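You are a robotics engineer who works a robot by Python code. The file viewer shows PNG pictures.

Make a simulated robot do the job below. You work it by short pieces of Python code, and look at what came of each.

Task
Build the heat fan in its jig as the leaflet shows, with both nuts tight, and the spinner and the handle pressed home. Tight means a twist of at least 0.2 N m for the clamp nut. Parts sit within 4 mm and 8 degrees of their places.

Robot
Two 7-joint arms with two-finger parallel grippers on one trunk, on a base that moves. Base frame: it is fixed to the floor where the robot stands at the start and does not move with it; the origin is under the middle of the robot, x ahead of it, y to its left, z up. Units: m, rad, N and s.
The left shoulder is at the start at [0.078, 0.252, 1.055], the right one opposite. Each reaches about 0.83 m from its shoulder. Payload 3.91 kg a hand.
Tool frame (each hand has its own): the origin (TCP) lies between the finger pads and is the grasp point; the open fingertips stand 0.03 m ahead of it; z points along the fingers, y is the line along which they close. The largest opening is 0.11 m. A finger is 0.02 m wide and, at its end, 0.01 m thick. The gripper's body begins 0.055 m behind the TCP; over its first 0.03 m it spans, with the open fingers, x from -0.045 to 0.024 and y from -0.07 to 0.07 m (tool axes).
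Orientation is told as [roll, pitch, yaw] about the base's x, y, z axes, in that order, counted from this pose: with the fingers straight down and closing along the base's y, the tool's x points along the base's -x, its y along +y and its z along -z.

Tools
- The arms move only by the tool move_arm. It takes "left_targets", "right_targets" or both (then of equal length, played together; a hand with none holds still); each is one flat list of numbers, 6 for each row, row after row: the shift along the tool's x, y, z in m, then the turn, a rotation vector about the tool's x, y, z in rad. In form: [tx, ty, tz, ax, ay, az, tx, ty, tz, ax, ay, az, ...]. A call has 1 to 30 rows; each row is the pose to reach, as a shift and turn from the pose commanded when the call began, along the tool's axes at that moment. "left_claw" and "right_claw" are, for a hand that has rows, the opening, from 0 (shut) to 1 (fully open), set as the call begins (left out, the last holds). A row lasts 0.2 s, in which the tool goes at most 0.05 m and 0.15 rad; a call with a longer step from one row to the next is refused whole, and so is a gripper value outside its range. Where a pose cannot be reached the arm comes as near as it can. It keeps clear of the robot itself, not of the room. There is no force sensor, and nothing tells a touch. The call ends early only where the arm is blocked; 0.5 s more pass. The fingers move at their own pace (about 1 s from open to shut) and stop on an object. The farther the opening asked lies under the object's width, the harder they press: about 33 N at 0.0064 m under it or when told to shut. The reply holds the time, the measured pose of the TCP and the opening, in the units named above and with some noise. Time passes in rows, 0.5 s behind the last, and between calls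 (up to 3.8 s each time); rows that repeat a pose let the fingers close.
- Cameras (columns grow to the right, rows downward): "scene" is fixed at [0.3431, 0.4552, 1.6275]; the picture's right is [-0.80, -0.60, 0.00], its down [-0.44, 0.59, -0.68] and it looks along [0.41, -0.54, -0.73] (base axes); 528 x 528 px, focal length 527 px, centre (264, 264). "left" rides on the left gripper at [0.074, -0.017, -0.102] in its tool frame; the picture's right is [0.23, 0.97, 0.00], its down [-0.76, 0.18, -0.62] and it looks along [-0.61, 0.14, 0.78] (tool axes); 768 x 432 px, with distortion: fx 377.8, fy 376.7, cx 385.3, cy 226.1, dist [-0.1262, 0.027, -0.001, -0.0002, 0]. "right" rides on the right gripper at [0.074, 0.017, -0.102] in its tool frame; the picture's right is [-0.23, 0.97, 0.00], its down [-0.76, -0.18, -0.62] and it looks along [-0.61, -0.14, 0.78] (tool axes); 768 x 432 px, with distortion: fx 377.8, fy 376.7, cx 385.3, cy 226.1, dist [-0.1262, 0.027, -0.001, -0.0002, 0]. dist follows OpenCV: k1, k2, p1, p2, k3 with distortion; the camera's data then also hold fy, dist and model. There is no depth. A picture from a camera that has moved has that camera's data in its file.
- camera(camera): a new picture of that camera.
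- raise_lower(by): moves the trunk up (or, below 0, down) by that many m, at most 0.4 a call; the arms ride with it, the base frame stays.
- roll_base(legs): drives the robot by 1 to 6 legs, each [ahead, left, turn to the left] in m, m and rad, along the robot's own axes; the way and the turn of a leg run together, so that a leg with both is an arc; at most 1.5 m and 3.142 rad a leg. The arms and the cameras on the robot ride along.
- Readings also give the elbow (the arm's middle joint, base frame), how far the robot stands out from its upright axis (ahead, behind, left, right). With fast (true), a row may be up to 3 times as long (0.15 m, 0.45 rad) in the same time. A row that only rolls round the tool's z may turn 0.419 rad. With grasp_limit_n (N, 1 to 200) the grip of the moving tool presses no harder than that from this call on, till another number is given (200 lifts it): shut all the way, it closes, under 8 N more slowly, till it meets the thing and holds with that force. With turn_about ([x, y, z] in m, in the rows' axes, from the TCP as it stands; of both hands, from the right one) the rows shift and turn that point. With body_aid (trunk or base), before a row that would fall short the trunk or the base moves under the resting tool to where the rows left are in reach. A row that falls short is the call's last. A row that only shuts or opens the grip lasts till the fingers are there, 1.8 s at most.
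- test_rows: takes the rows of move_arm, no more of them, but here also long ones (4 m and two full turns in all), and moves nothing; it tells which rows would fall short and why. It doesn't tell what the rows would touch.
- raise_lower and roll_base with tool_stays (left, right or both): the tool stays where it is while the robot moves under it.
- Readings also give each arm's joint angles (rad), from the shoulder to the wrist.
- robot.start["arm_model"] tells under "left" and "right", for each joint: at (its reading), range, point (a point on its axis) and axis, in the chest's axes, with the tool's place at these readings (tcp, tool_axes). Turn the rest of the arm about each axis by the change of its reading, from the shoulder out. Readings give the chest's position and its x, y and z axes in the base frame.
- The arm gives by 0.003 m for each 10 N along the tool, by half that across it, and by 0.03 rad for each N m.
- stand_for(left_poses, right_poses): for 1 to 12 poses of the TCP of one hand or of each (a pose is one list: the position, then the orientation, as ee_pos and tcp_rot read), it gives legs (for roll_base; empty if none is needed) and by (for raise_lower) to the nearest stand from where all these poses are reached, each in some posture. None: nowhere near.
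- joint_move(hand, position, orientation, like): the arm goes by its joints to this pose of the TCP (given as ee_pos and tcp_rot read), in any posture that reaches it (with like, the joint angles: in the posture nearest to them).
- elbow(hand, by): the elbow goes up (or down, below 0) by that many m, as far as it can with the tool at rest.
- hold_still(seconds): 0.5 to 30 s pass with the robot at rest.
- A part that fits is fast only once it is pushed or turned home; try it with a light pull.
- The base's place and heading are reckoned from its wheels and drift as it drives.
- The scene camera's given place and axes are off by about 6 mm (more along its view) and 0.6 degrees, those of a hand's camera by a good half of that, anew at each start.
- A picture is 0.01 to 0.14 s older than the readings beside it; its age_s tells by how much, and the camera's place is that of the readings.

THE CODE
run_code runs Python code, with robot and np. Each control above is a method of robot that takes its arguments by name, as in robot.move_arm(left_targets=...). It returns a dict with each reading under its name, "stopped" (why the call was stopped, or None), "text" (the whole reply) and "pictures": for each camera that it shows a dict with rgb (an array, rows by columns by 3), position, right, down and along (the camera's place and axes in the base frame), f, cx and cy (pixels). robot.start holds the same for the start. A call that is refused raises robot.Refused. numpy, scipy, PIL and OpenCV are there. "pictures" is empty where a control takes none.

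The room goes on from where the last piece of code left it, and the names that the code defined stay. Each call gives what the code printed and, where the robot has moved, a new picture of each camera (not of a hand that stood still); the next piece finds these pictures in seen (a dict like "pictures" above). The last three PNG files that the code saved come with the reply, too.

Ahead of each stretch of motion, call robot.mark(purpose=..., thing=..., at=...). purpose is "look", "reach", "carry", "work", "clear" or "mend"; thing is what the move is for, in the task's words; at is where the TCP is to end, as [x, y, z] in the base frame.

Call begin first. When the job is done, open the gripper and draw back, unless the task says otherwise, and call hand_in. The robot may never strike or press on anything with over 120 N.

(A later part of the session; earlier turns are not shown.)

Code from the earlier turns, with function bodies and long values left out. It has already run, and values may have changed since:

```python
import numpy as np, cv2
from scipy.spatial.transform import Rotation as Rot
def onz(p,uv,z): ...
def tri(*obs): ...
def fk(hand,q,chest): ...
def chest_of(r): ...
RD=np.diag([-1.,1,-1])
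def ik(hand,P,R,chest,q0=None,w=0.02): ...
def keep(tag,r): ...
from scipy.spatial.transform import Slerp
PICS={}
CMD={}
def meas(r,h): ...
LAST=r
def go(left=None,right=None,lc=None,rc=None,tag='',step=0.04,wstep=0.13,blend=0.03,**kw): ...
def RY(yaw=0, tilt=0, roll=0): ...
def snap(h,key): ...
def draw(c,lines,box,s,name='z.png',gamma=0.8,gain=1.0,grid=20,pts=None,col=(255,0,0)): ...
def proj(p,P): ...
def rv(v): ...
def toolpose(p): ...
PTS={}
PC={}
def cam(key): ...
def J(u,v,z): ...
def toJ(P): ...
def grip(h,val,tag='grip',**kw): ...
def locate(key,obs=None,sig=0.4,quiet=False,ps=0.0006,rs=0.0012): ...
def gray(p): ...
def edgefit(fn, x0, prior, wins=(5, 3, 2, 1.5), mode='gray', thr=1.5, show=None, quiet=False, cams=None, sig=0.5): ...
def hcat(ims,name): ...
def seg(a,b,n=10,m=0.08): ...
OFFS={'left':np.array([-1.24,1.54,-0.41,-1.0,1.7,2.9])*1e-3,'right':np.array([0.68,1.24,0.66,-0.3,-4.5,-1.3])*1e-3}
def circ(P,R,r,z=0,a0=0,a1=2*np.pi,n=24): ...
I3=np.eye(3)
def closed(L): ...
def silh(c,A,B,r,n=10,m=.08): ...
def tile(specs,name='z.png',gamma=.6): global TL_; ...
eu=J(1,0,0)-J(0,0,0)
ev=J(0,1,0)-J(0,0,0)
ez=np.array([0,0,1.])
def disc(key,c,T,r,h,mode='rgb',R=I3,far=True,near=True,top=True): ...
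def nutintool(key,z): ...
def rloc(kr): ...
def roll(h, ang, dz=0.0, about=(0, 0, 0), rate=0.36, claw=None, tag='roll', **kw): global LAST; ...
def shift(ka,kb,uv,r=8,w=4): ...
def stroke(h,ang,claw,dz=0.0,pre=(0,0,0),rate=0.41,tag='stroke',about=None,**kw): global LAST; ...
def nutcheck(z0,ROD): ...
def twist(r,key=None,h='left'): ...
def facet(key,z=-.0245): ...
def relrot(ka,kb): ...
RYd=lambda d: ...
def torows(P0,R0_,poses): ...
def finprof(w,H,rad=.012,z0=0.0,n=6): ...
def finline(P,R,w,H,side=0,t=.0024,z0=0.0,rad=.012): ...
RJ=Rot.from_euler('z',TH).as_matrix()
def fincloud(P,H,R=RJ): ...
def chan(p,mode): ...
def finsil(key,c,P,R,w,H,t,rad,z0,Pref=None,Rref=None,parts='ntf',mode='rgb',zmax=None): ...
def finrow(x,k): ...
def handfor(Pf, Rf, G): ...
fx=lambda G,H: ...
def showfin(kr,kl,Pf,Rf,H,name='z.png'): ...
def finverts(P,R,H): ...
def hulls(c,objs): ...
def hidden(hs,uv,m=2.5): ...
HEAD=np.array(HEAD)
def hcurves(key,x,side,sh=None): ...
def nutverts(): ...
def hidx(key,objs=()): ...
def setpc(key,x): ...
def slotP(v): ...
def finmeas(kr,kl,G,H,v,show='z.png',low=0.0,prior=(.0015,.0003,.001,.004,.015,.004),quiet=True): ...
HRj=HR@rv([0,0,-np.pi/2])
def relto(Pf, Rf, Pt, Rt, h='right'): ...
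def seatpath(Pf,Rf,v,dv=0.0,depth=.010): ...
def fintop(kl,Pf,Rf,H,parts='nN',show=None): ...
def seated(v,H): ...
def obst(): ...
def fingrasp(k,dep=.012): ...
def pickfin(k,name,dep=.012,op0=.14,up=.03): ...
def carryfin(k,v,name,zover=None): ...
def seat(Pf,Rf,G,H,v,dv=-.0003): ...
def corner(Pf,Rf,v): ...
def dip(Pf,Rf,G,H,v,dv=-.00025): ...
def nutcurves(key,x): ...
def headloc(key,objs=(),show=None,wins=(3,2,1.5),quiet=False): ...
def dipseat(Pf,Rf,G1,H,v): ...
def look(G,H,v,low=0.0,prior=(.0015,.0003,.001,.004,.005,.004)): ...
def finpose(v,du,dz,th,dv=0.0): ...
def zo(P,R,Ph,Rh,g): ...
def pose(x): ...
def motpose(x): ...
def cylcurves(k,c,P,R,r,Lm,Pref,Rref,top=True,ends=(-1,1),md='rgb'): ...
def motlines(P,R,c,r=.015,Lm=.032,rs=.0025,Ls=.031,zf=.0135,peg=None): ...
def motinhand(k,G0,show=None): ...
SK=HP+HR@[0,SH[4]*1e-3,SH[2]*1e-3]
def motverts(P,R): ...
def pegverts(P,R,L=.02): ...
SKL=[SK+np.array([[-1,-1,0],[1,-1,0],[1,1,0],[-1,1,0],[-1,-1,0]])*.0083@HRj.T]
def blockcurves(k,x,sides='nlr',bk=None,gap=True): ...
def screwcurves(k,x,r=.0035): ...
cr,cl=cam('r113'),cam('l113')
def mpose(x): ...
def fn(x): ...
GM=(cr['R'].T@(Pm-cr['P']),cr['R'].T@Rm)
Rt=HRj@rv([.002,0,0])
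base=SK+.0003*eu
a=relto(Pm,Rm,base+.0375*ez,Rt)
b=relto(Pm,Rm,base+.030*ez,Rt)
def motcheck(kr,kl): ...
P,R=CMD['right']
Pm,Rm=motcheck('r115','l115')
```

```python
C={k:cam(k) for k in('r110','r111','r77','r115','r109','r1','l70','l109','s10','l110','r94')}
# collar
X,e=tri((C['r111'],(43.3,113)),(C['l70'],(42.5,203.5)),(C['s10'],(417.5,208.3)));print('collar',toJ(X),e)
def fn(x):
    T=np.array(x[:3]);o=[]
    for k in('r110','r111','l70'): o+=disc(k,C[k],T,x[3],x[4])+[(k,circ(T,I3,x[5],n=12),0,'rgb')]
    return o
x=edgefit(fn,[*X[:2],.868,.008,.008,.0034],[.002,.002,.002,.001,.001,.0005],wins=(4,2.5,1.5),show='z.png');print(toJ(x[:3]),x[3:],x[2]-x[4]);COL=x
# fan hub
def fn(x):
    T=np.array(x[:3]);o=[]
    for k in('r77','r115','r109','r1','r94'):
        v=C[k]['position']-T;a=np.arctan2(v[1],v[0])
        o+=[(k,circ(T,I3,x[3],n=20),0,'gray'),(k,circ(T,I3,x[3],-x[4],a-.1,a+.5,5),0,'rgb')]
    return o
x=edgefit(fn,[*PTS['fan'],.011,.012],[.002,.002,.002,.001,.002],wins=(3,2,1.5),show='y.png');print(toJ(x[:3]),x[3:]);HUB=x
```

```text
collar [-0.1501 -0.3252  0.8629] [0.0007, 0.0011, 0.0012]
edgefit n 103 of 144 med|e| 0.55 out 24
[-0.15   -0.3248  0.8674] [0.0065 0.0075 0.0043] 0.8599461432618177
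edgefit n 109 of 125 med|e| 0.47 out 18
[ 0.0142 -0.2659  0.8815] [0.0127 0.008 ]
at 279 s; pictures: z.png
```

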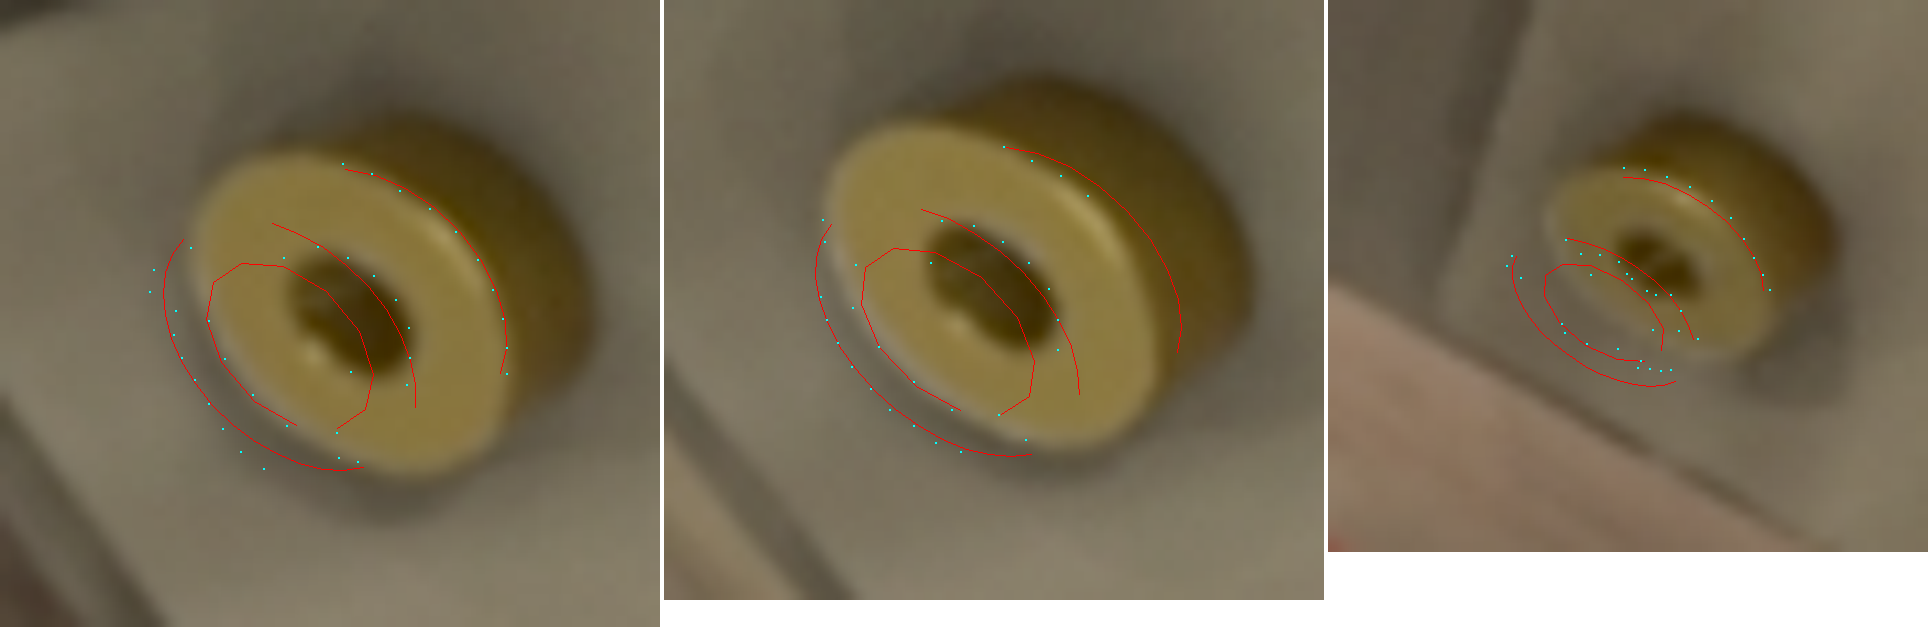

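```python
for k,uv in(('r111',(43.3,113)),('r110',(79,97.5)),('l70',(42.5,203.5))):
    T0=onz(C[k],uv,.8683)
    def fn(x):
        T=np.r_[x[:2],.8603+x[3]];return disc(k,C[k],T,x[2],x[3])+[(k,circ(T,I3,x[4],n=12),0,'rgb')]
    x=edgefit(fn,[*T0[:2],.008,.008,.0034],[.002,.002,.001,.001,.0005],wins=(3,2,1.5),show='z.png' if k=='r111' else None);print(k,toJ(np.r_[x[:2],0]),x[2:])
    if k=='r111':COL=x
# spinner: bottom rim, shoulder rim, cone top
for k,uv in(('r111',(236,58.5)),('r110',(253,47.5))):
    T0=onz(C[k],uv,.8603+.013)
    def fn(x):
        T=np.r_[x[:2],.8603+x[3]];return disc(k,C[k],T,x[2],x[3])
    x=edgefit(fn,[*T0[:2],.011,.013],[.002,.002,.001,.002],wins=(4,2.5,1.5),show='y.png' if k=='r111' else None);print(k,toJ(np.r_[x[:2],0]),x[2:])
    if k=='r111':SPN=x
T=np.r_[SPN[:2],.8603];cl=cam('l109')
draw(cl,[closed(circ(T,I3,SPN[2],z)) for z in(0,SPN[3])]+[closed(circ(T,I3,.004,z)) for z in(.016,.019)],(320,30,360,70),16,'x.png',gamma=.6,grid=None)
```

```text
edgefit n 48 of 48 med|e| 0.2 out 0
r111 [-0.1511 -0.3203  0.    ] [0.0081 0.0075 0.0031]
edgefit n 48 of 48 med|e| 0.18 out 0
r110 [-0.1502 -0.3201  0.    ] [0.0081 0.0074 0.003 ]
edgefit n 47 of 48 med|e| 0.2 out 2
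l70 [-0.1474 -0.3163  0.    ] [0.0081 0.0075 0.0028]
edgefit n 36 of 36 med|e| 0.11 out 1
r111 [-0.1453 -0.2148  0.    ] [0.0099 0.0125]
edgefit n 36 of 36 med|e| 0.12 out 0
r110 [-0.1445 -0.2142  0.    ] [0.0099 0.0128]
at 279 s; pictures: z.png, y.png, x.png
```

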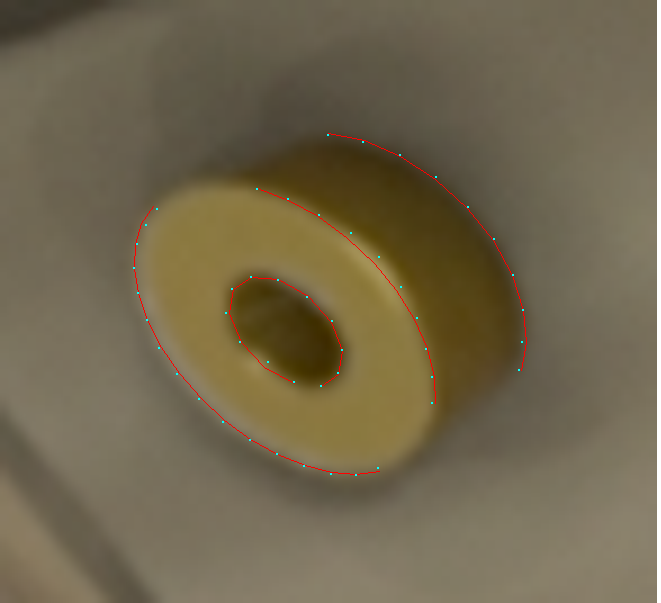

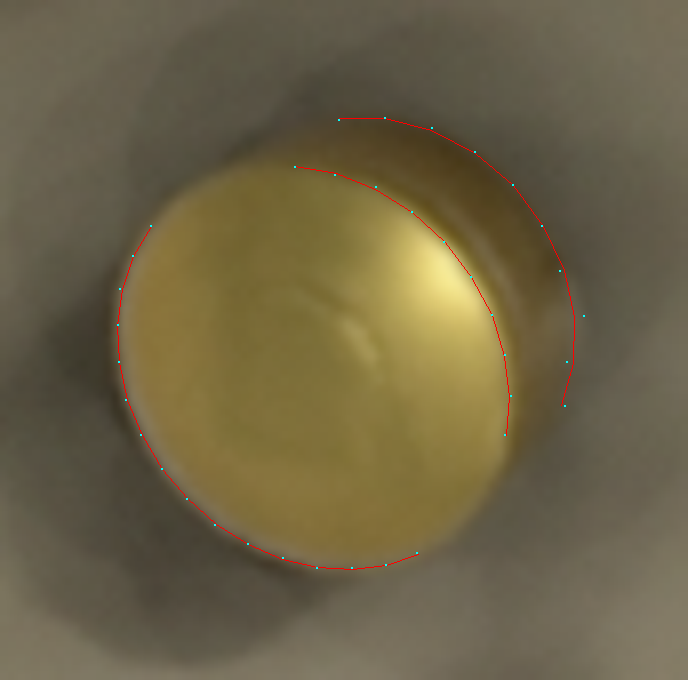

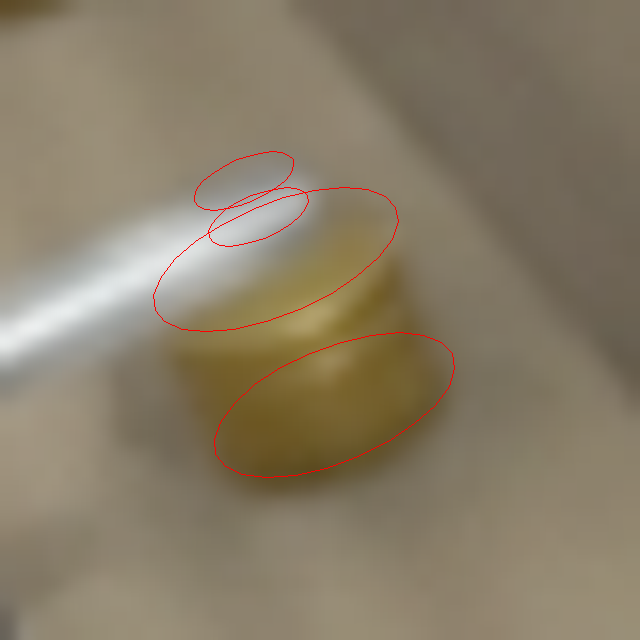

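```python
def blade(T,ang,gam,zc,prof):
    w0,r1,w1,r2,w2,r3,w3=prof
    q=np.array([[.011,w0],[r1,w1],[r2,w2],[r3,w3],[r3,-w3],[r2,-w2],[r1,-w1],[.011,-w0]])
    R=Rot.from_euler('z',ang).as_matrix()@rv([gam,0,0]);return T+[0,0,zc]+np.c_[q,np.zeros(8)]@R.T
T=PTS['fan']
for uv in((131,72),(30,108),(209,188),(120,215)):
    X=onz(C['r77'],uv,.877)-T;print(np.hypot(*X[:2]),np.degrees(np.arctan2(X[1],X[0])))
def fanfn(x,keys=('r77','r115','r1','r94')):
    T=np.array(x[:3]);o=[]
    for k in keys:
        for b in range(4):
            Q=blade(T,x[3]+b*np.pi/2,x[4],x[5],x[6:13])
            for i in(0,1,3,5,6):
                if k=='r94' and b==3: continue
                o.append((k,seg(Q[i],Q[i+1],4,.3 if i in(0,6,3) else .15),0,'rgb'))
        o+=[(k,circ(T,I3,x[13],n=20),0,'gray')]
    return o
x0=[*T,np.radians(53),.35,-.006,.005,.036,.0135,.062,.012,.071,.006,.011]
L=lambda x:[closed(blade(np.array(x[:3]),x[3]+b*np.pi/2,x[4],x[5],x[6:13])) for b in range(4)]+[closed(circ(x[:3],I3,x[13],z)) for z in(0,-.012)]
hcat([draw(C['r77'],L(x0),(20,65,220,225),4,None,grid=None),draw(C['r115'],L(x0),(15,155,205,295),4,None,grid=None)],'z.png')
```

```text
0.07467154793352974 144.1419500311796
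0.07492341983761781 -131.17761067307808
0.07538849018349444 51.75679279331759
0.07871099818792184 -34.05542247698136
at 279 s; pictures: z.png
```

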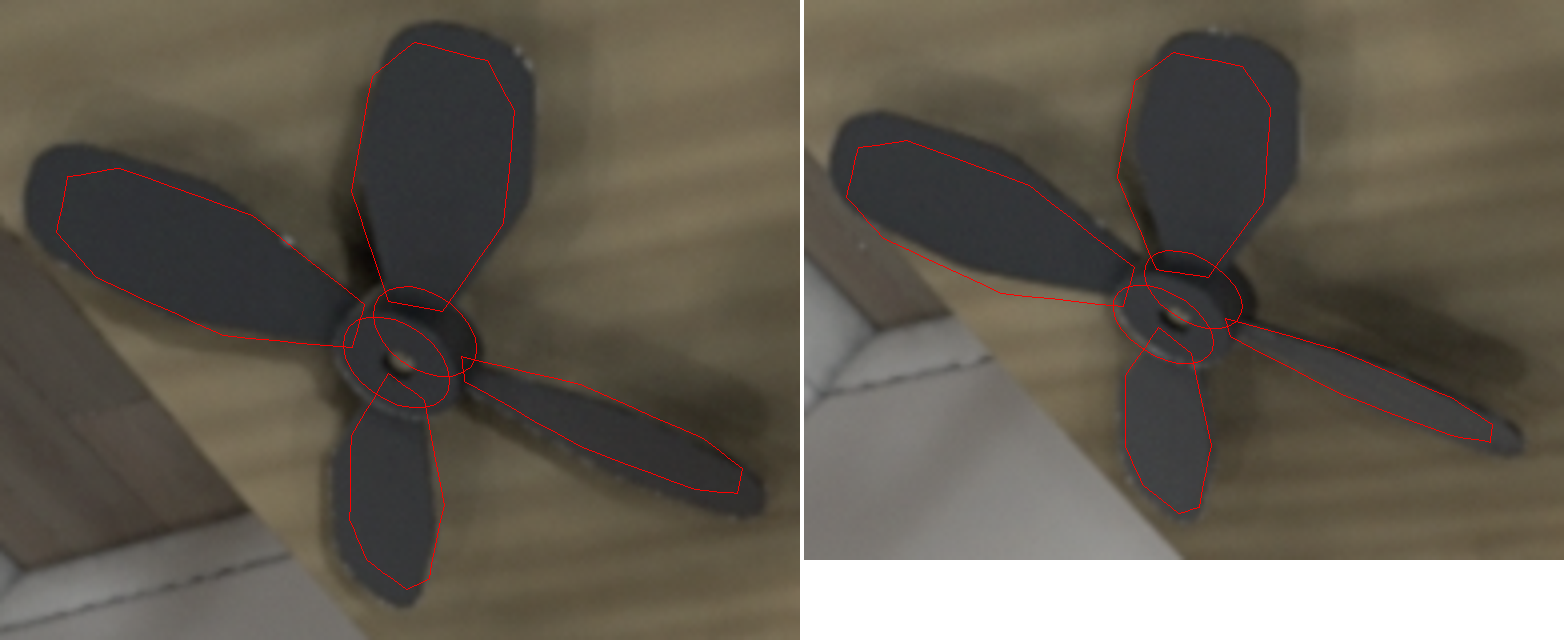

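```python
KS=('r77','r115','r1')
def fanfn(x):
    o=[]
    for j,k in enumerate(KS):
        T=np.array(x[:3])+np.r_[x[15+2*j:17+2*j],0]
        for b in range(4):
            Q=blade(T,x[3]+b*np.pi/2,x[4],x[5],x[6:13])
            for i in(0,1,3,5,6): o.append((k,seg(Q[i],Q[i+1],4,.3 if i in(0,6,3) else .2),0,'rgb'))
        v=C[k]['position']-T;a=np.arctan2(v[1],v[0])
        o+=[(k,circ(T,I3,x[13],0,a+1.8,a+4.5,10),0,'gray'),(k,circ(T,I3,x[13],0,a-.9,a+.9,8),0,'gray'),(k,circ(T,I3,.0034,n=10),0,'gray')]
        if k!='r1': o+=[(k,circ(T,I3,x[13],-x[14],np.radians(85),np.radians(115),4),0,'rgb')]
    return o
x0=np.array([*T,np.radians(53),.35,-.006,.005,.038,.0135,.066,.0125,.076,.005,.013,.012,0,0,0,-.001,0,0])
x=edgefit(fanfn,x0,[.002,.002,.001,.05,.1,.002,.001,.003,.001,.003,.001,.002,.0005,.001,.002]+[.0015]*6,wins=(5,3,2,1.5));print(toJ(x[:3]),np.degrees(x[3:5]),x[5:]*1e3);FANX=x
xs=lambda j:np.r_[x[:2]+x[15+2*j:17+2*j],x[2:]]
L=lambda x:[closed(blade(np.array(x[:3]),x[3]+b*np.pi/2,x[4],x[5],x[6:13])) for b in range(4)]+[closed(circ(x[:3],I3,x[13],z)) for z in(0,-x[14])]
hcat([draw(C['r77'],L(xs(0)),(20,65,220,225),4,None,grid=None),draw(C['r115'],L(xs(1)),(15,155,205,295),4,None,grid=None)],'z.png')
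```

```text
edgefit n 316 of 332 med|e| 0.36 out 22
[ 0.0142 -0.2657  0.8813] [50.3256 19.586 ] [-6.0879  5.2734 44.7615 15.4499 66.5535 13.6479 78.1642  5.001  13.128  11.4001  0.4911 -1.6166 -0.3344  1.3848  0.337  -0.2947]
at 279 s; pictures: z.png
```

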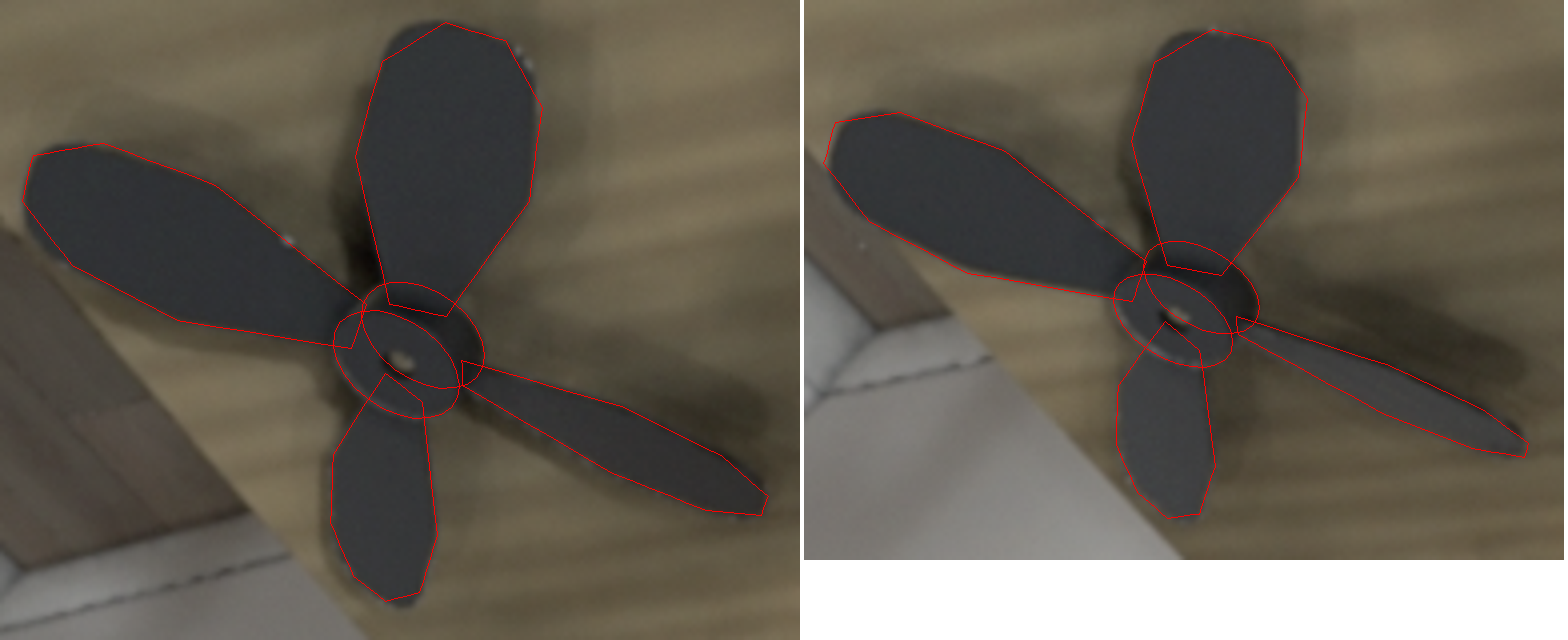

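```python
AX=Pm.copy();print(toJ(AX))
def eul(R): return Rot.from_matrix(R@RD.T).as_euler('xyz').tolist()
def pz(P,R): return [*map(float,P),*map(float,eul(R))]
print(eul(CMD['right'][1]),LAST['right_tcp_rot'])
CP=J(-.1505,-.3202,.8603);SP=J(-.145,-.2145,.8603);FT=J(.0142,-.2657,.882)
def Rlevel(rho=0,yaw=0,pitch=0): return rv([0,0,yaw])@rv(HRj@[0,pitch,0])@rv(HRj[:,0]*rho)@HRj@np.array([[0,0,1],[0,-1,0],[1,0,0]])  # camera on top for rho=0
print(Rlevel()[:,0],Rlevel()[:,2],np.linalg.det(Rlevel()))
for rho in(0,-np.pi/2,np.pi/2):
    poses=[pz(CP+.031*ez,RY(-np.pi)),pz(SP+.032*ez,RY(-np.pi)),pz(FT+.025*ez,RY(-np.pi)),pz(FT+.07*ez,RY(-np.pi)),pz(AX-.047*eu,Rlevel(rho)),pz(AX-.11*eu,Rlevel(rho))]
    r=robot.stand_for(right_poses=poses);print(rho,r['text'])
```

```text
[-0.0481 -0.0002  0.9852]
[-0.00927471529718004, -0.0018961659856395752, 0.11873704214385197] [-0.005, -0.003, 0.115]
[-0.0006  0.0041  1.    ] [0.9938 0.1108 0.0002] 1.0000000000000002
0 legs: [[-0.075, 0.0, 0.0]]
by: 0.0
-1.5707963267948966 legs: [[-0.15, 0.0, 0.0], [0.0, 0.0, 0.262]]
by: 0.0
1.5707963267948966 legs: [[-0.075, 0.0, 0.0]]
by: 0.0
at 279 s; pictures: scene
```

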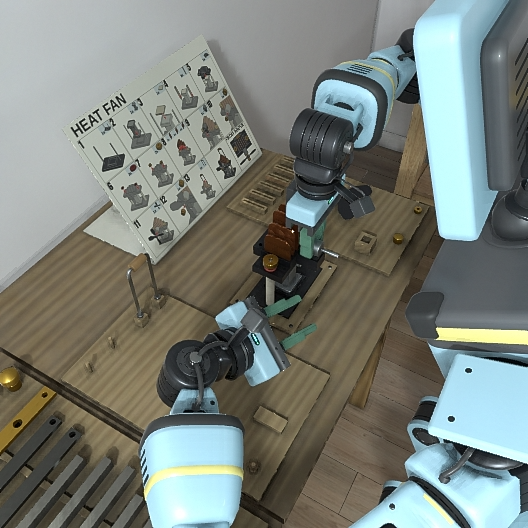

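```python
ch=chest_of(LAST);qR=np.array(LAST['right_joint angles']);hd=np.array([np.cos(.12),np.sin(.12),0])
p,r,pts,_=fk('right',qR,ch);print(np.round(pts,3),np.linalg.norm(pts[5]-p))
# chest front corners from two hand pictures
for nm,o in dict(vent=[('r64',(291,104)),('l73',(711,84))]).items(): print(nm,tri(*[(cam(k),uv) for k,uv in o]))
for back in(.075,.12,.15,.18):
    c2=(ch[0]-back*hd,ch[1]);print('back',back)
    for nm,P,R,q0 in[('collar',CP+.031*ez,RY(-np.pi),None),('spin',SP+.032*ez,RY(-np.pi),None),('fan',FT+.025*ez,RY(-np.pi),None),('fanup',FT+.07*ez,RY(-np.pi),None),('lev0',AX-.11*eu,Rlevel(),1),('lev1',AX-.047*eu,Rlevel(),1)]:
        q,e1,e2,mg,el=ik('right',P,R,c2,np.r_[qR[:6],1.3] if q0 is None else np.array([1.6,.6,-1,2.2,-1.5,1.,1.3]));w=fk('right',q,c2)[2][5]
        print('  ',nm,q.round(2),round(e1,4),round(mg,2),'elbow',el.round(2),'wrist rel chest',(c2[1].T@(w-c2[0])).round(3))
```

```text
[[ 0.329 -0.311  1.06 ]
 [ 0.338 -0.381  1.06 ]
 [ 0.431 -0.395  1.094]
 [ 0.65  -0.397  1.177]
 [ 0.668 -0.297  1.191]
 [ 0.645 -0.089  1.2  ]
 [ 0.646 -0.09   1.145]] 0.18998623634101966
vent (array([ 0.2783, -0.0671,  0.8324]), [0.0014, 0.0014])
back 0.075
   collar [ 2.35  1.28 -1.73  2.29 -1.5   1.56  1.  ] 0.0 0.22 elbow [ 0.42 -0.68  1.08] wrist rel chest [ 0.272 -0.321  0.185]
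   spin [ 2.35  0.95 -1.74  2.29 -1.47  1.5   1.33] 0.0 0.23 elbow [ 0.51 -0.62  1.1 ] wrist rel chest [ 0.276 -0.215  0.189]
   fan [ 2.36  0.81 -1.78  1.65 -1.42  1.51  0.83] 0.0 0.49 elbow [ 0.53 -0.58  1.11] wrist rel chest [ 0.402 -0.267  0.287]
   fanup [ 2.45  0.79 -1.78  1.63 -1.35  1.58  0.81] 0.0 0.43 elbow [ 0.53 -0.58  1.13] wrist rel chest [ 0.378 -0.267  0.325]
   lev0 [ 2.89 -0.39 -2.11  2.4  -2.2   2.01  2.86] 0.0 0.0 elbow [ 0.47 -0.21  1.25] wrist rel chest [ 0.157  0.001 -0.001]
   lev1 [ 2.78 -0.23 -2.21  2.3  -2.45  1.94  2.65] 0.0 0.07 elbow [ 0.52 -0.26  1.24] wrist rel chest [0.21  0.001 0.032]
back 0.12
   collar [ 2.35  1.19 -1.75  2.13 -1.49  1.54  0.94] 0.0 0.39 elbow [ 0.4  -0.67  1.09] wrist rel chest [ 0.31  -0.321  0.209]
   spin [ 2.35  0.89 -1.75  2.12 -1.46  1.49  1.22] 0.0 0.39 elbow [ 0.47 -0.61  1.1 ] wrist rel chest [ 0.314 -0.215  0.213]
   fan [ 2.35  0.7  -1.79  1.43 -1.4   1.51  0.71] 0.0 0.5 elbow [ 0.51 -0.55  1.11] wrist rel chest [ 0.44  -0.267  0.311]
   fanup [ 2.44  0.68 -1.8   1.4  -1.34  1.57  0.69] 0.0 0.44 elbow [ 0.51 -0.55  1.13] wrist rel chest [ 0.416 -0.267  0.349]
   lev0 [ 2.8  -0.27 -2.19  2.33 -2.39  1.97  2.7 ] 0.0 0.04 elbow [ 0.46 -0.25  1.24] wrist rel chest [0.195 0.001 0.023]
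   lev1 [ 2.72 -0.14 -2.25  2.2  -2.58  1.85  2.53] 0.0 0.15 elbow [ 0.49 -0.29  1.22] wrist rel chest [0.248 0.001 0.057]
back 0.15
   collar [ 2.35  1.12 -1.76  2.01 -1.49  1.53  0.89] 0.0 0.47 elbow [ 0.39 -0.66  1.09] wrist rel chest [ 0.335 -0.321  0.225]
   spin [ 2.34  0.85 -1.76  2.01 -1.46  1.49  1.15] 0.0 0.51 elbow [ 0.45 -0.6   1.1 ] wrist rel chest [ 0.339 -0.215  0.229]
   fan [ 2.33  0.62 -1.8   1.26 -1.38  1.51  0.62] 0.0 0.49 elbow [ 0.49 -0.53  1.11] wrist rel chest [ 0.466 -0.267  0.327]
   fanup [ 2.42  0.6  -1.82  1.23 -1.32  1.57  0.6 ] 0.0 0.44 elbow [ 0.49 -0.53  1.13] wrist rel chest [ 0.442 -0.267  0.365]
   lev0 [ 2.76 -0.2  -2.22  2.27 -2.49  1.92  2.62] 0.0 0.09 elbow [ 0.45 -0.28  1.23] wrist rel chest [0.22  0.001 0.039]
   lev1 [ 2.7  -0.09 -2.27  2.12 -2.65  1.78  2.48] 0.0 0.21 elbow [ 0.47 -0.31  1.22] wrist rel chest [0.274 0.001 0.073]
back 0.18
   collar [ 2.34  1.05 -1.77  1.89 -1.48  1.52  0.83] 0.0 0.48 elbow [ 0.38 -0.65  1.09] wrist rel chest [ 0.36  -0.321  0.241]
   spin [ 2.34  0.8  -1.76  1.89 -1.45  1.48  1.07] 0.0 0.52 elbow [ 0.43 -0.59  1.11] wrist rel chest [ 0.365 -0.215  0.245]
   fan [ 2.31  0.52 -1.8   1.06 -1.37  1.52  0.52] 0.0 0.49 elbow [ 0.47 -0.51  1.11] wrist rel chest [ 0.491 -0.267  0.343]
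   fanup [ 2.4   0.5  -1.84  1.02 -1.3   1.58  0.5 ] 0.0 0.43 elbow [ 0.47 -0.5   1.13] wrist rel chest [ 0.467 -0.267  0.381]
   lev0 [ 2.73 -0.14 -2.24  2.2  -2.58  1.86  2.54] 0.0 0.15 elbow [ 0.43 -0.3   1.23] wrist rel chest [0.246 0.001 0.055]
   lev1 [ 2.68 -0.07 -2.29  2.04 -2.69  1.7   2.44] 0.0 0.17 elbow [ 0.45 -0.32  1.21] wrist rel chest [0.299 0.001 0.089]
at 279 s; pictures: none, as the robot has not moved
```

```python
BETA=np.radians(30)
def Rpart(a,h,beta=None):
    b=BETA if beta is None else beta
    a=np.array(a,float);h=np.array(h,float);h=h-a*(h@a);h/=np.linalg.norm(h)
    z=np.cos(b)*a+np.sin(b)*h;x=-np.sin(b)*a+np.cos(b)*h;return np.c_[x,np.cross(z,x),z]
SU=HRj[:,0]
def follow(poses,c2,q0,verbose=False):
    q=np.array(q0);out=[]
    for P,R in poses:
        q,e1,e2,mg,el=ik('right',P,R,c2,q);out.append((q,e1,mg,el))
    return out
for back in(.10,.14,.18):
    c2=(ch[0]-back*hd,ch[1]);print('back',back)
    Rp=Rpart(-ez,ev)
    for nm,T in(('collar',CP+.004*ez),('spin',SP+.006*ez),('fan',FT-.003*ez)):
        q,e1,e2,mg,el=ik('right',T-.025*Rp[:,2],Rp,c2,np.r_[qR[:6],-.2]);print('  ',nm,q.round(2),round(e1,4),round(mg,2),el.round(2))
    for psi in(0,.5,1.):
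        Rl=Rpart(SU,np.cos(psi)*ev-np.sin(psi)*ez);sl=Slerp([0,1],Rot.from_matrix([Rp,Rl]))
        A=CP+.06*ez-.025*Rp[:,2];B=AX-.075*SU-.025*Rl[:,2]
        o=follow([(A+(B-A)*t,sl(t).as_matrix()) for t in np.linspace(0,1,8)]+[(B+.055*SU,Rl)],c2,ik('right',A,Rp,c2,np.r_[qR[:6],-.2])[0])
        print('   psi',psi,'start',o[-2][0].round(2),'end',o[-1][0].round(2),'minmargin',round(min(x[2] for x in o),2),'err',round(max(x[1] for x in o),4),o[-2][3].round(2),'cam rel chest',(c2[1].T@(B+Rl@[.1,.017,-.13]-c2[0])).round(3))
```

```text
back 0.1
   collar [ 2.17  1.46 -1.63  2.07 -1.14  1.25 -1.04] 0.0 0.45 [ 0.34 -0.71  1.06]
   spin [ 2.13  1.23 -1.59  2.18 -1.26  1.13 -0.69] 0.0 0.33 [ 0.41 -0.68  1.06]
   fan [ 2.11  0.94 -1.52  1.47 -1.13  1.34 -1.09] 0.0 0.66 [ 0.49 -0.62  1.06]
   psi 0 start [ 0.34 -0.4  -0.42  2.51 -2.86  0.94 -2.19] end [ 0.54 -0.4  -0.32  2.41 -2.86  1.01 -2.11] minmargin 0.0 err 0.0509 [ 0.18 -0.26  0.76] cam rel chest [0.204 0.011 0.048]
   psi 0.5 start [ 2.68  0.25 -2.1   2.51 -2.85  1.49  0.2 ] end [ 2.81  0.26 -2.23  2.42 -2.86  1.28  0.27] minmargin 0.0 err 0.0338 [ 0.53 -0.41  1.22] cam rel chest [0.207 0.018 0.043]
   psi 1.0 start [ 2.58  0.28 -1.83  2.48 -2.47  1.61 -0.46] end [ 2.54  0.35 -1.86  2.34 -2.54  1.46 -0.59] minmargin 0.0 err 0.0098 [ 0.54 -0.42  1.19] cam rel chest [0.212 0.021 0.035]
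back 0.14
   collar [ 2.14  1.35 -1.61  1.92 -1.13  1.27 -1.07] 0.0 0.59 [ 0.34 -0.7   1.06]
   spin [ 2.11  1.14 -1.57  2.03 -1.24  1.16 -0.75] 0.0 0.48 [ 0.4  -0.67  1.06]
   fan [ 2.12  0.82 -1.52  1.25 -1.12  1.39 -1.18] 0.0 0.62 [ 0.47 -0.59  1.06]
   psi 0 start [ 0.48 -0.4  -0.35  2.45 -2.86  1.01 -2.13] end [ 0.66 -0.4  -0.27  2.29 -2.86  1.   -2.09] minmargin 0.0 err 0.0163 [ 0.19 -0.26  0.76] cam rel chest [0.237 0.011 0.07 ]
   psi 0.5 start [ 2.88  0.19 -2.28  2.46 -2.86  1.31  0.39] end [ 2.57  0.43 -2.03  2.29 -2.86  1.21 -0.06] minmargin 0.0 err 0.0067 [ 0.46 -0.41  1.27] cam rel chest [0.241 0.018 0.064]
   psi 1.0 start [ 2.54  0.34 -1.84  2.38 -2.53  1.5  -0.57] end [ 2.52  0.38 -1.87  2.23 -2.56  1.34 -0.67] minmargin 0.08 err 0.0 [ 0.51 -0.44  1.18] cam rel chest [0.246 0.021 0.057]
back 0.18
   collar [ 2.12  1.24 -1.58  1.77 -1.12  1.29 -1.11] 0.0 0.71 [ 0.33 -0.69  1.06]
   spin [ 2.1   1.05 -1.54  1.87 -1.22  1.2  -0.82] 0.0 0.64 [ 0.38 -0.65  1.05]
   fan [ 2.13  0.67 -1.54  0.97 -1.09  1.44 -1.3 ] 0.0 0.57 [ 0.46 -0.55  1.06]
   psi 0 start [ 0.62 -0.4  -0.29  2.33 -2.86  1.   -2.09] end [ 0.77 -0.4  -0.22  2.16 -2.86  0.97 -2.07] minmargin 0.0 err 0.0125 [ 0.19 -0.26  0.76] cam rel chest [0.271 0.011 0.091]
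   psi 0.5 start [ 2.67  0.37 -2.12  2.34 -2.86  1.24  0.07] end [ 2.29  0.53 -1.76  2.17 -2.86  1.13 -0.39] minmargin 0.0 err 0.0065 [ 0.45 -0.46  1.21] cam rel chest [0.275 0.018 0.086]
   psi 1.0 start [ 2.52  0.38 -1.86  2.27 -2.55  1.39 -0.65] end [ 2.5   0.39 -1.89  2.11 -2.57  1.23 -0.73] minmargin 0.21 err 0.0 [ 0.47 -0.46  1.17] cam rel chest [0.28  0.021 0.078]
at 279 s; pictures: none, as the robot has not moved
```

```python
for back in(.12,.15,.18):
    c2=(ch[0]-back*hd,ch[1]);print('back',back)
    for psi in(1.25,np.pi/2,1.9):
        for hp,q7 in((ev,-.6),(-eu,-2.)):
            Rp=Rpart(-ez,hp)
            Rl=Rpart(SU,np.cos(psi)*ev-np.sin(psi)*ez);sl=Slerp([0,1],Rot.from_matrix([Rp,Rl]))
            A=CP+.06*ez-.025*Rp[:,2];B=AX-.075*SU-.025*Rl[:,2]
            o=follow([(A+(B-A)*t,sl(t).as_matrix()) for t in np.linspace(0,1,6)]+[(B+.055*SU,Rl)],c2,ik('right',A,Rp,c2,np.r_[qR[:6],q7])[0])
            print('   psi',round(psi,2),'pick',o[0][0].round(2),'start',o[-2][0].round(2),'end',o[-1][0].round(2),'minmargin',round(min(x[2] for x in o),2),'err',round(max(x[1] for x in o),4))
```

```text
back 0.12
   psi 1.25 pick [ 2.22  1.4  -1.52  1.99 -1.07  1.39 -0.99] start [ 2.58  0.24 -1.8   2.37 -2.34  1.63 -0.73] end [ 2.53  0.3  -1.82  2.23 -2.41  1.51 -0.87] minmargin 0.08 err 0.0
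   psi 1.25 pick [ 2.61  0.89 -2.1   1.68 -0.96  1.8  -2.43] start [ 2.57  0.24 -1.8   2.37 -2.34  1.63 -0.73] end [ 2.53  0.3  -1.82  2.23 -2.41  1.51 -0.87] minmargin 0.12 err 0.0
   psi 1.57 pick [ 2.22  1.4  -1.52  1.99 -1.07  1.39 -0.99] start [ 2.65  0.12 -1.82  2.28 -2.17  1.7  -0.96] end [ 2.58  0.19 -1.83  2.14 -2.27  1.62 -1.12] minmargin 0.15 err 0.0
   psi 1.57 pick [ 2.61  0.89 -2.1   1.68 -0.96  1.8  -2.43] start [ 2.65  0.12 -1.81  2.28 -2.17  1.7  -0.96] end [ 2.58  0.19 -1.83  2.14 -2.27  1.62 -1.12] minmargin 0.19 err 0.0
   psi 1.9 pick [ 2.22  1.4  -1.52  1.99 -1.07  1.39 -0.99] start [ 2.72 -0.01 -1.86  2.17 -2.02  1.76 -1.17] end [ 2.65  0.06 -1.89  2.05 -2.14  1.7  -1.33] minmargin 0.23 err 0.0
   psi 1.9 pick [ 2.61  0.89 -2.1   1.68 -0.96  1.8  -2.43] start [ 2.72 -0.01 -1.86  2.17 -2.02  1.76 -1.17] end [ 2.65  0.06 -1.89  2.05 -2.14  1.7  -1.33] minmargin 0.21 err 0.0
back 0.15
   psi 1.25 pick [ 2.22  1.31 -1.53  1.88 -1.07  1.4  -1.02] start [ 2.54  0.28 -1.81  2.3  -2.39  1.57 -0.82] end [ 2.51  0.32 -1.83  2.14 -2.43  1.43 -0.94] minmargin 0.17 err 0.0
   psi 1.25 pick [ 2.59  0.8  -2.12  1.54 -0.94  1.81 -2.51] start [ 2.54  0.28 -1.8   2.3  -2.39  1.57 -0.82] end [ 2.51  0.32 -1.83  2.14 -2.43  1.43 -0.94] minmargin 0.2 err 0.0
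   psi 1.57 pick [ 2.22  1.31 -1.53  1.88 -1.07  1.4  -1.02] start [ 2.61  0.16 -1.83  2.2  -2.23  1.66 -1.05] end [ 2.54  0.21 -1.83  2.06 -2.3   1.56 -1.19] minmargin 0.25 err 0.0
   psi 1.57 pick [ 2.59  0.8  -2.12  1.54 -0.94  1.81 -2.51] start [ 2.6   0.16 -1.82  2.2  -2.23  1.66 -1.05] end [ 2.54  0.21 -1.83  2.06 -2.3   1.56 -1.19] minmargin 0.2 err 0.0
   psi 1.9 pick [ 2.22  1.31 -1.53  1.88 -1.07  1.4  -1.02] start [ 2.68  0.03 -1.88  2.11 -2.09  1.73 -1.26] end [ 2.61  0.08 -1.9   1.97 -2.19  1.66 -1.41] minmargin 0.28 err 0.0
   psi 1.9 pick [ 2.59  0.8  -2.12  1.54 -0.94  1.81 -2.51] start [ 2.68  0.03 -1.88  2.11 -2.09  1.73 -1.26] end [ 2.61  0.08 -1.9   1.97 -2.19  1.66 -1.41] minmargin 0.2 err 0.0
back 0.18
   psi 1.25 pick [ 2.23  1.23 -1.55  1.76 -1.07  1.41 -1.05] start [ 2.52  0.31 -1.82  2.22 -2.42  1.5  -0.89] end [ 2.5   0.32 -1.85  2.05 -2.44  1.35 -0.99] minmargin 0.26 err 0.0
   psi 1.25 pick [ 2.57  0.72 -2.14  1.39 -0.93  1.82 -2.59] start [ 2.51  0.31 -1.81  2.22 -2.42  1.5  -0.9 ] end [ 2.5   0.32 -1.85  2.05 -2.44  1.35 -0.99] minmargin 0.19 err 0.0
   psi 1.57 pick [ 2.23  1.23 -1.55  1.76 -1.07  1.41 -1.05] start [ 2.57  0.19 -1.83  2.13 -2.27  1.61 -1.13] end [ 2.52  0.22 -1.84  1.97 -2.33  1.5  -1.26] minmargin 0.34 err 0.0
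   psi 1.57 pick [ 2.57  0.72 -2.14  1.39 -0.93  1.82 -2.59] start [ 2.56  0.19 -1.83  2.13 -2.28  1.61 -1.13] end [ 2.52  0.22 -1.84  1.97 -2.33  1.5  -1.26] minmargin 0.19 err 0.0
   psi 1.9 pick [ 2.23  1.23 -1.55  1.76 -1.07  1.41 -1.05] start [ 2.64  0.06 -1.89  2.03 -2.15  1.69 -1.34] end [ 2.57  0.09 -1.9   1.88 -2.24  1.61 -1.49] minmargin 0.32 err 0.0
   psi 1.9 pick [ 2.57  0.72 -2.14  1.39 -0.93  1.82 -2.59] start [ 2.64  0.06 -1.89  2.03 -2.15  1.69 -1.34] end [ 2.57  0.09 -1.9   1.88 -2.24  1.61 -1.49] minmargin 0.19 err 0.0
at 279 s; pictures: none, as the robot has not moved
```

```python
_toolpose0=toolpose;WC={'t':np.zeros(3),'R':I3.copy()}
def toolpose(p):
    P,R=_toolpose0(p);w=p.get('wc')
    return (P,R) if w is None else (w['R']@P+w['t'],w['R']@R)
_snap0=snap
def snap(h,key):
    p=_snap0(h,key);p['wc']=WC;PC.pop(key,None);return p
def report(r,hs):
    for h in hs:
        P,R=meas(r,h);Pf,Rf,_,_=fk(h,r[h+'_joint angles'],chest_of(r));Pc,Rc_=CMD[h]
        P=WC['R']@P+WC['t'];Pf=WC['R']@Pf+WC['t'];R=WC['R']@R
        print(h,'cmd J',toJ(Pc).round(4),'| meas-cmd',(RJ.T@(P-Pc)*1e3).round(1),'fk-cmd',(RJ.T@(Pf-Pc)*1e3).round(1),'rot',(RJ.T@Rot.from_matrix(R@Rc_.T).as_rotvec()).round(3),'open',r[h+'_opening'],'q',np.round(r[h+'_joint angles'],2))
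    print('t',r['time_s'],'stopped',r['stopped'],'chest',r['chest position'])
P,R=CMD['right']
robot.mark(purpose='clear',thing='motor',at=(P+.05*ez).tolist())
grip('right',0.36)
go(right=[(P+.05*ez-.004*eu,R,.02)],tag='up')
snap('left','l116');snap('right','r116')
robot.mark(purpose='reach',thing='collar',at=(CP+.026*ez).tolist())
WC={'t':np.zeros(3),'R':I3.copy()}
r=robot.roll_base(legs=[[-0.15,0,0]],tool_stays='left');LAST=r;keep('back',r);print(r['text'])
for h in('left','right'):
    CMD[h]=meas(r,h);OFFS[h]=np.zeros(6)
snap('left','l117');snap('right','r117');snap('scene','s13')
```

```text
right cmd J [-0.0487 -0.0016  1.0063] | meas-cmd [1.  1.3 1.7] fk-cmd [1.5 1.6 1.1] rot [ 0.004 -0.    -0.006] open 0.0399 q [ 2.49  0.25 -1.54  1.8  -1.21  1.61 -1.58]
t 279.1 stopped None chest [0.2911, -0.1328, 1.0704]
right cmd J [-0.0527 -0.0016  1.0563] | meas-cmd [-0.3  1.7  0.7] fk-cmd [-0.5  2.   1.7] rot [ 0.004 -0.    -0.006] open 0.0399 q [ 2.56  0.24 -1.47  1.74 -1.13  1.7  -1.59]
t 280.1 stopped None chest [0.291, -0.1327, 1.0705]
time_s: 283.8
left_ee_pos: [0.5868, 0.0585, 0.982]
left_tcp_rot: [-1.095, 0.996, 0.199]
left_opening: 0.0378
left_joint angles: [1.869, 0.822, -1.246, 1.47, -0.48, 1.333, -1.92]
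left_elbow: [0.3381, 0.3524, 1.0014]
right_ee_pos: [0.4918, -0.1051, 1.057]
right_tcp_rot: [-0.006, -0.003, 0.122]
right_opening: 0.0399
right_joint angles: [2.557, 0.239, -1.47, 1.738, -1.133, 1.698, -1.59]
right_elbow: [0.4962, -0.4098, 1.1939]
trunk travel left (down, up): [-0.322, 0.192]
robot x, y, heading: [0.0846, -0.1547, 0.126]
stands out: [0.641, 0.312, 0.552, 0.358]
chest position: [0.1434, -0.1495, 1.0694]
chest axes: [[0.8373, 0.1058, -0.5365], [-0.1254, 0.9921, 0.0], [0.5322, 0.0673, 0.8439]]
at 284 s; pictures: scene, right, left
```

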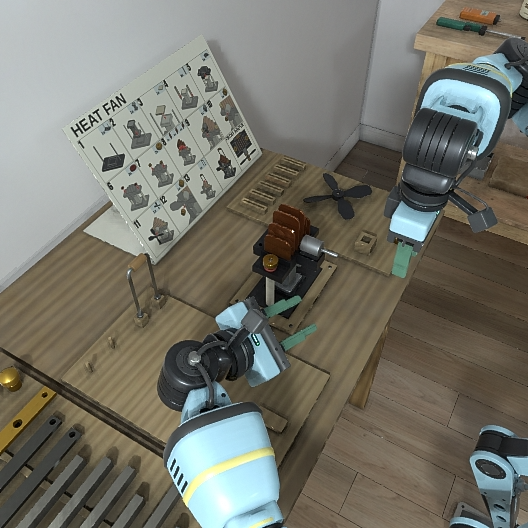

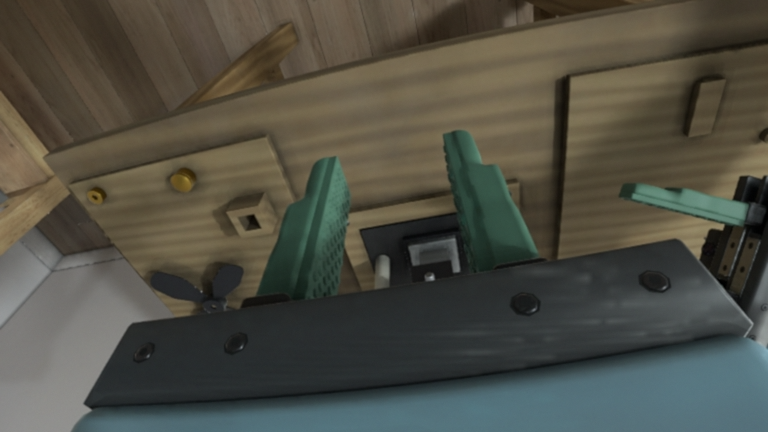

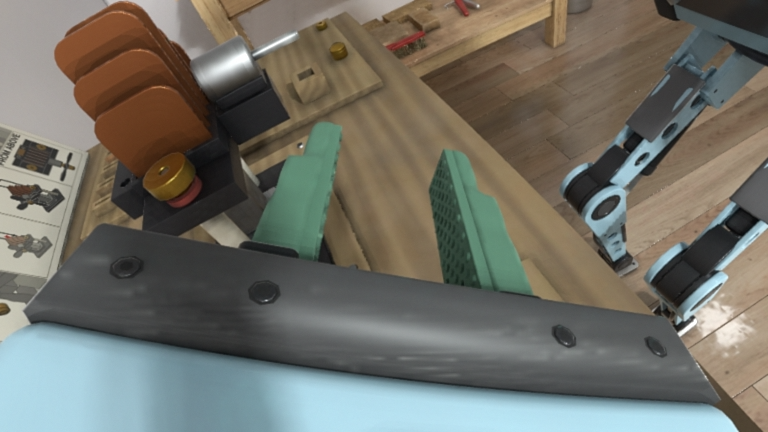

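```python
c=cam('l73');FE={}
for i,(uv,z) in enumerate([((165,169),.978),((126,183),.9655),((113,200),.9655),((272,88),.9696),((290,117),.9476),((264,68),.9696),((237,182),.9597),((248,197),.9476),((218,117),.9696),((196,181),.962),((383,82),.8603),((384,87),.8505),((344,11),.8505),((302,103),.8603),((330,92),.8603),((301,146),.8595),((150,232),.9476),((146,216),.9597)]):
    FE['f%d'%i]=(np.array(uv,float),onz(c,uv,z))
def track(new,old='l73',F=None,r=7,w=7,thr=.8,quiet=False,ps=.002,rs=.006):
    F=F or FE;a,b=gray(PICS[old]),gray(PICS[new]);c1=cam(new);obs={}
    for n,(uv,X) in F.items():
        g=proj(c1,X)[0]
        T=cv2.getRectSubPix(a,(2*r+1,2*r+1),tuple(map(float,uv)));S=cv2.getRectSubPix(b,(2*(r+w)+1,)*2,tuple(map(float,g)))
        m=cv2.matchTemplate(S,T,cv2.TM_CCOEFF_NORMED);_,v,_,(x,y)=cv2.minMaxLoc(m)
        if v<thr or x in(0,2*w) or y in(0,2*w): continue
        dx=0.5*(m[y,x-1]-m[y,x+1])/(m[y,x-1]-2*v+m[y,x+1]);dy=0.5*(m[y-1,x]-m[y+1,x])/(m[y-1,x]-2*v+m[y+1,x])
        obs[n]=g+[x+dx-w,y+dy-w];PTS[n]=X
    locate(new,obs,quiet=quiet,ps=ps,rs=rs,sig=.25);return obs
track('l116');track('l117')
a=cam('l117');Pt,Rt=toolpose(PICS['l117']);print(PC['l117']*1e3,PC['l116']*1e3,PC['l73']*1e3)
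c=cam('r117');draw(c,[circ(CP,I3,.008,.008),circ(SP,I3,.01,.0125),circ(FT,I3,.013),circ(AX-.048*SU,rv([0,np.pi/2,0]),.003)],(70,150,460,320),4,'z.png')
```

```text
locate l116 15 rms 0.24 [-0.4 -0.4 -1.2 -3.4  1.5  1.6] []
locate l117 15 rms 0.3 [-1.3 -3.1 -1.2 -3.7  0.9 -1.7] []
[-1.3146 -3.0632 -1.196  -3.6562  0.8737 -1.7001] [-0.4389 -0.3892 -1.248  -3.3619  1.5292  1.5596] [-0.1586 -0.3677 -1.6496 -5.6414  0.1828  0.3352]
at 284 s; pictures: z.png
```

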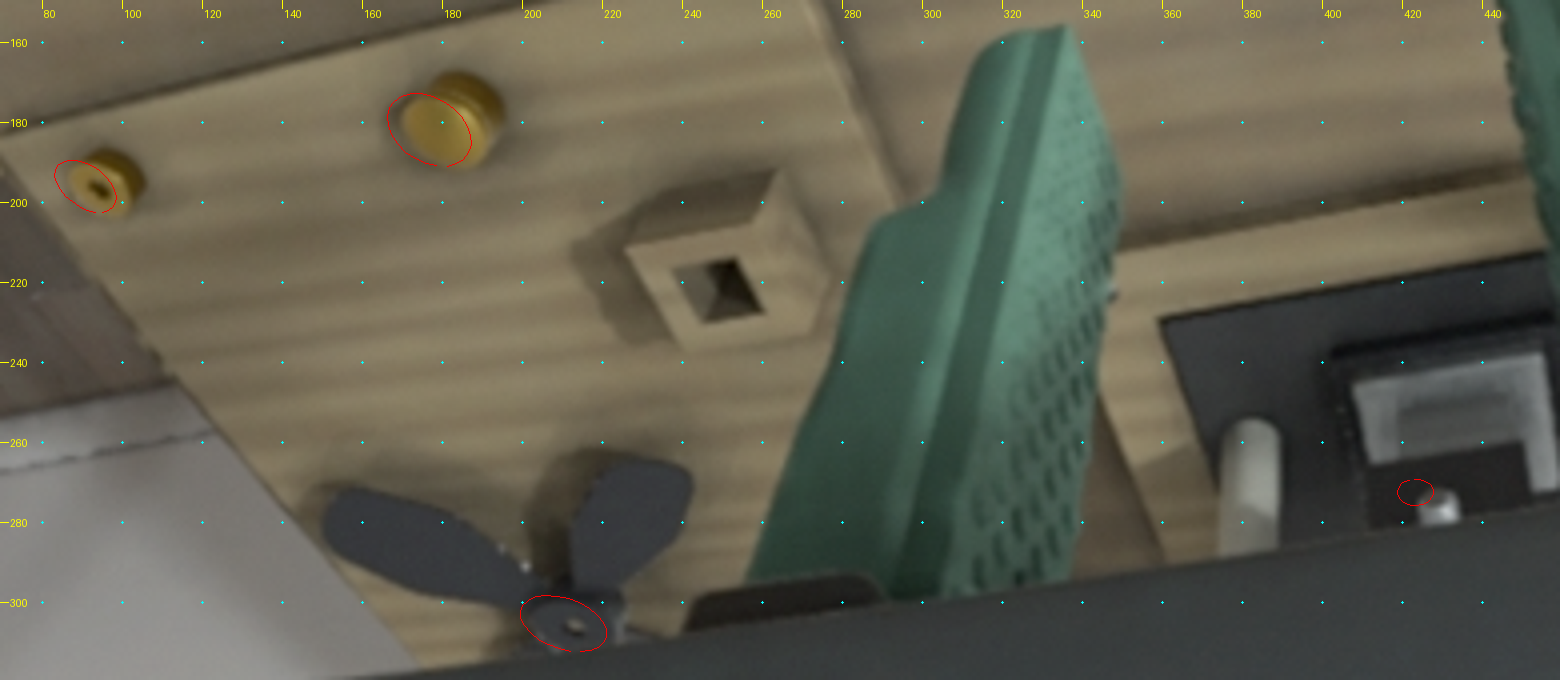

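```python
Pl=cam('l117')['P'];WC['R']=rv([0,0,-.0025]);WC['t']=Pl+np.array([-.0009,-.0028,0])-WC['R']@Pl
for h in('left','right'):
    P,R=toolpose(PICS[h[0]+'117']);CMD[h]=(P,R)
track('l117')
k='r116';x=edgefit(lambda x:screwcurves(k,x,.003)+nutcurves(k,x)[:1]+blockcurves(k,x,'n'),HEAD,[.001,.001,.001,.002,.002,.003],wins=(3,2,1.5));setpc(k,x);print(PC[k]*1e3)
C={k:cam(k) for k in('l116','l117','r116')}
def mp(x): return AX+HRj@x[:3],HRj@rv([0,x[3],x[4]])
def fn(x):
    P,R=mp(x);a=R[:,0];o=[];Rc2=R@rv([0,np.pi/2,0])
    for k in C:
        o+=cylcurves(k,C[k],P,R,.014,.032,AX,HRj,top=k[0]=='l',ends=(-1,) if k[0]=='l' else())
        o+=[(k,L,0,'rgb') for L in silh(C[k],P-a*.045,P-a*.02,x[6],10)]
    o.append(('r116',seg(P-a*x[5]+R@[0,-.0015,0],P-a*x[5]+R@[0,.0015,0],5),0,'rgb'))
    for k in('l116','l117'): o.append((k,seg(P-a*x[5]+R@[0,.0005,-.0015],P-a*x[5]+R@[0,-.0005,.0015],4),0,'rgb'))
    return o
x=edgefit(fn,[0,0,0,0,0,.048,.003],[.001,.001,.001,.01,.015,.002,.0003],wins=(3,2,1.5),show='z.png');print(x*1e3)
MPs,MRs=mp(x);SU=MRs[:,0];TIP=MPs-SU*x[5];FACE=MPs-SU*.016;print(toJ(TIP),toJ(FACE))
```

```text
locate l117 15 rms 0.24 [-0.2 -0.5 -1.3 -3.6  1.2  0.3] []
edgefit n 41 of 46 med|e| 0.29 out 4
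[ 0.3114  0.236  -1.482   1.8441  3.4643 -1.1539]
edgefit n 85 of 105 med|e| 0.33 out 5
[  0.2401   0.3224  -0.5977 -18.9517  -3.5035  47.0568   2.9409]
[-0.0949  0.0006  0.9837] [-0.0639  0.0003  0.9843]
at 284 s; pictures: z.png
```

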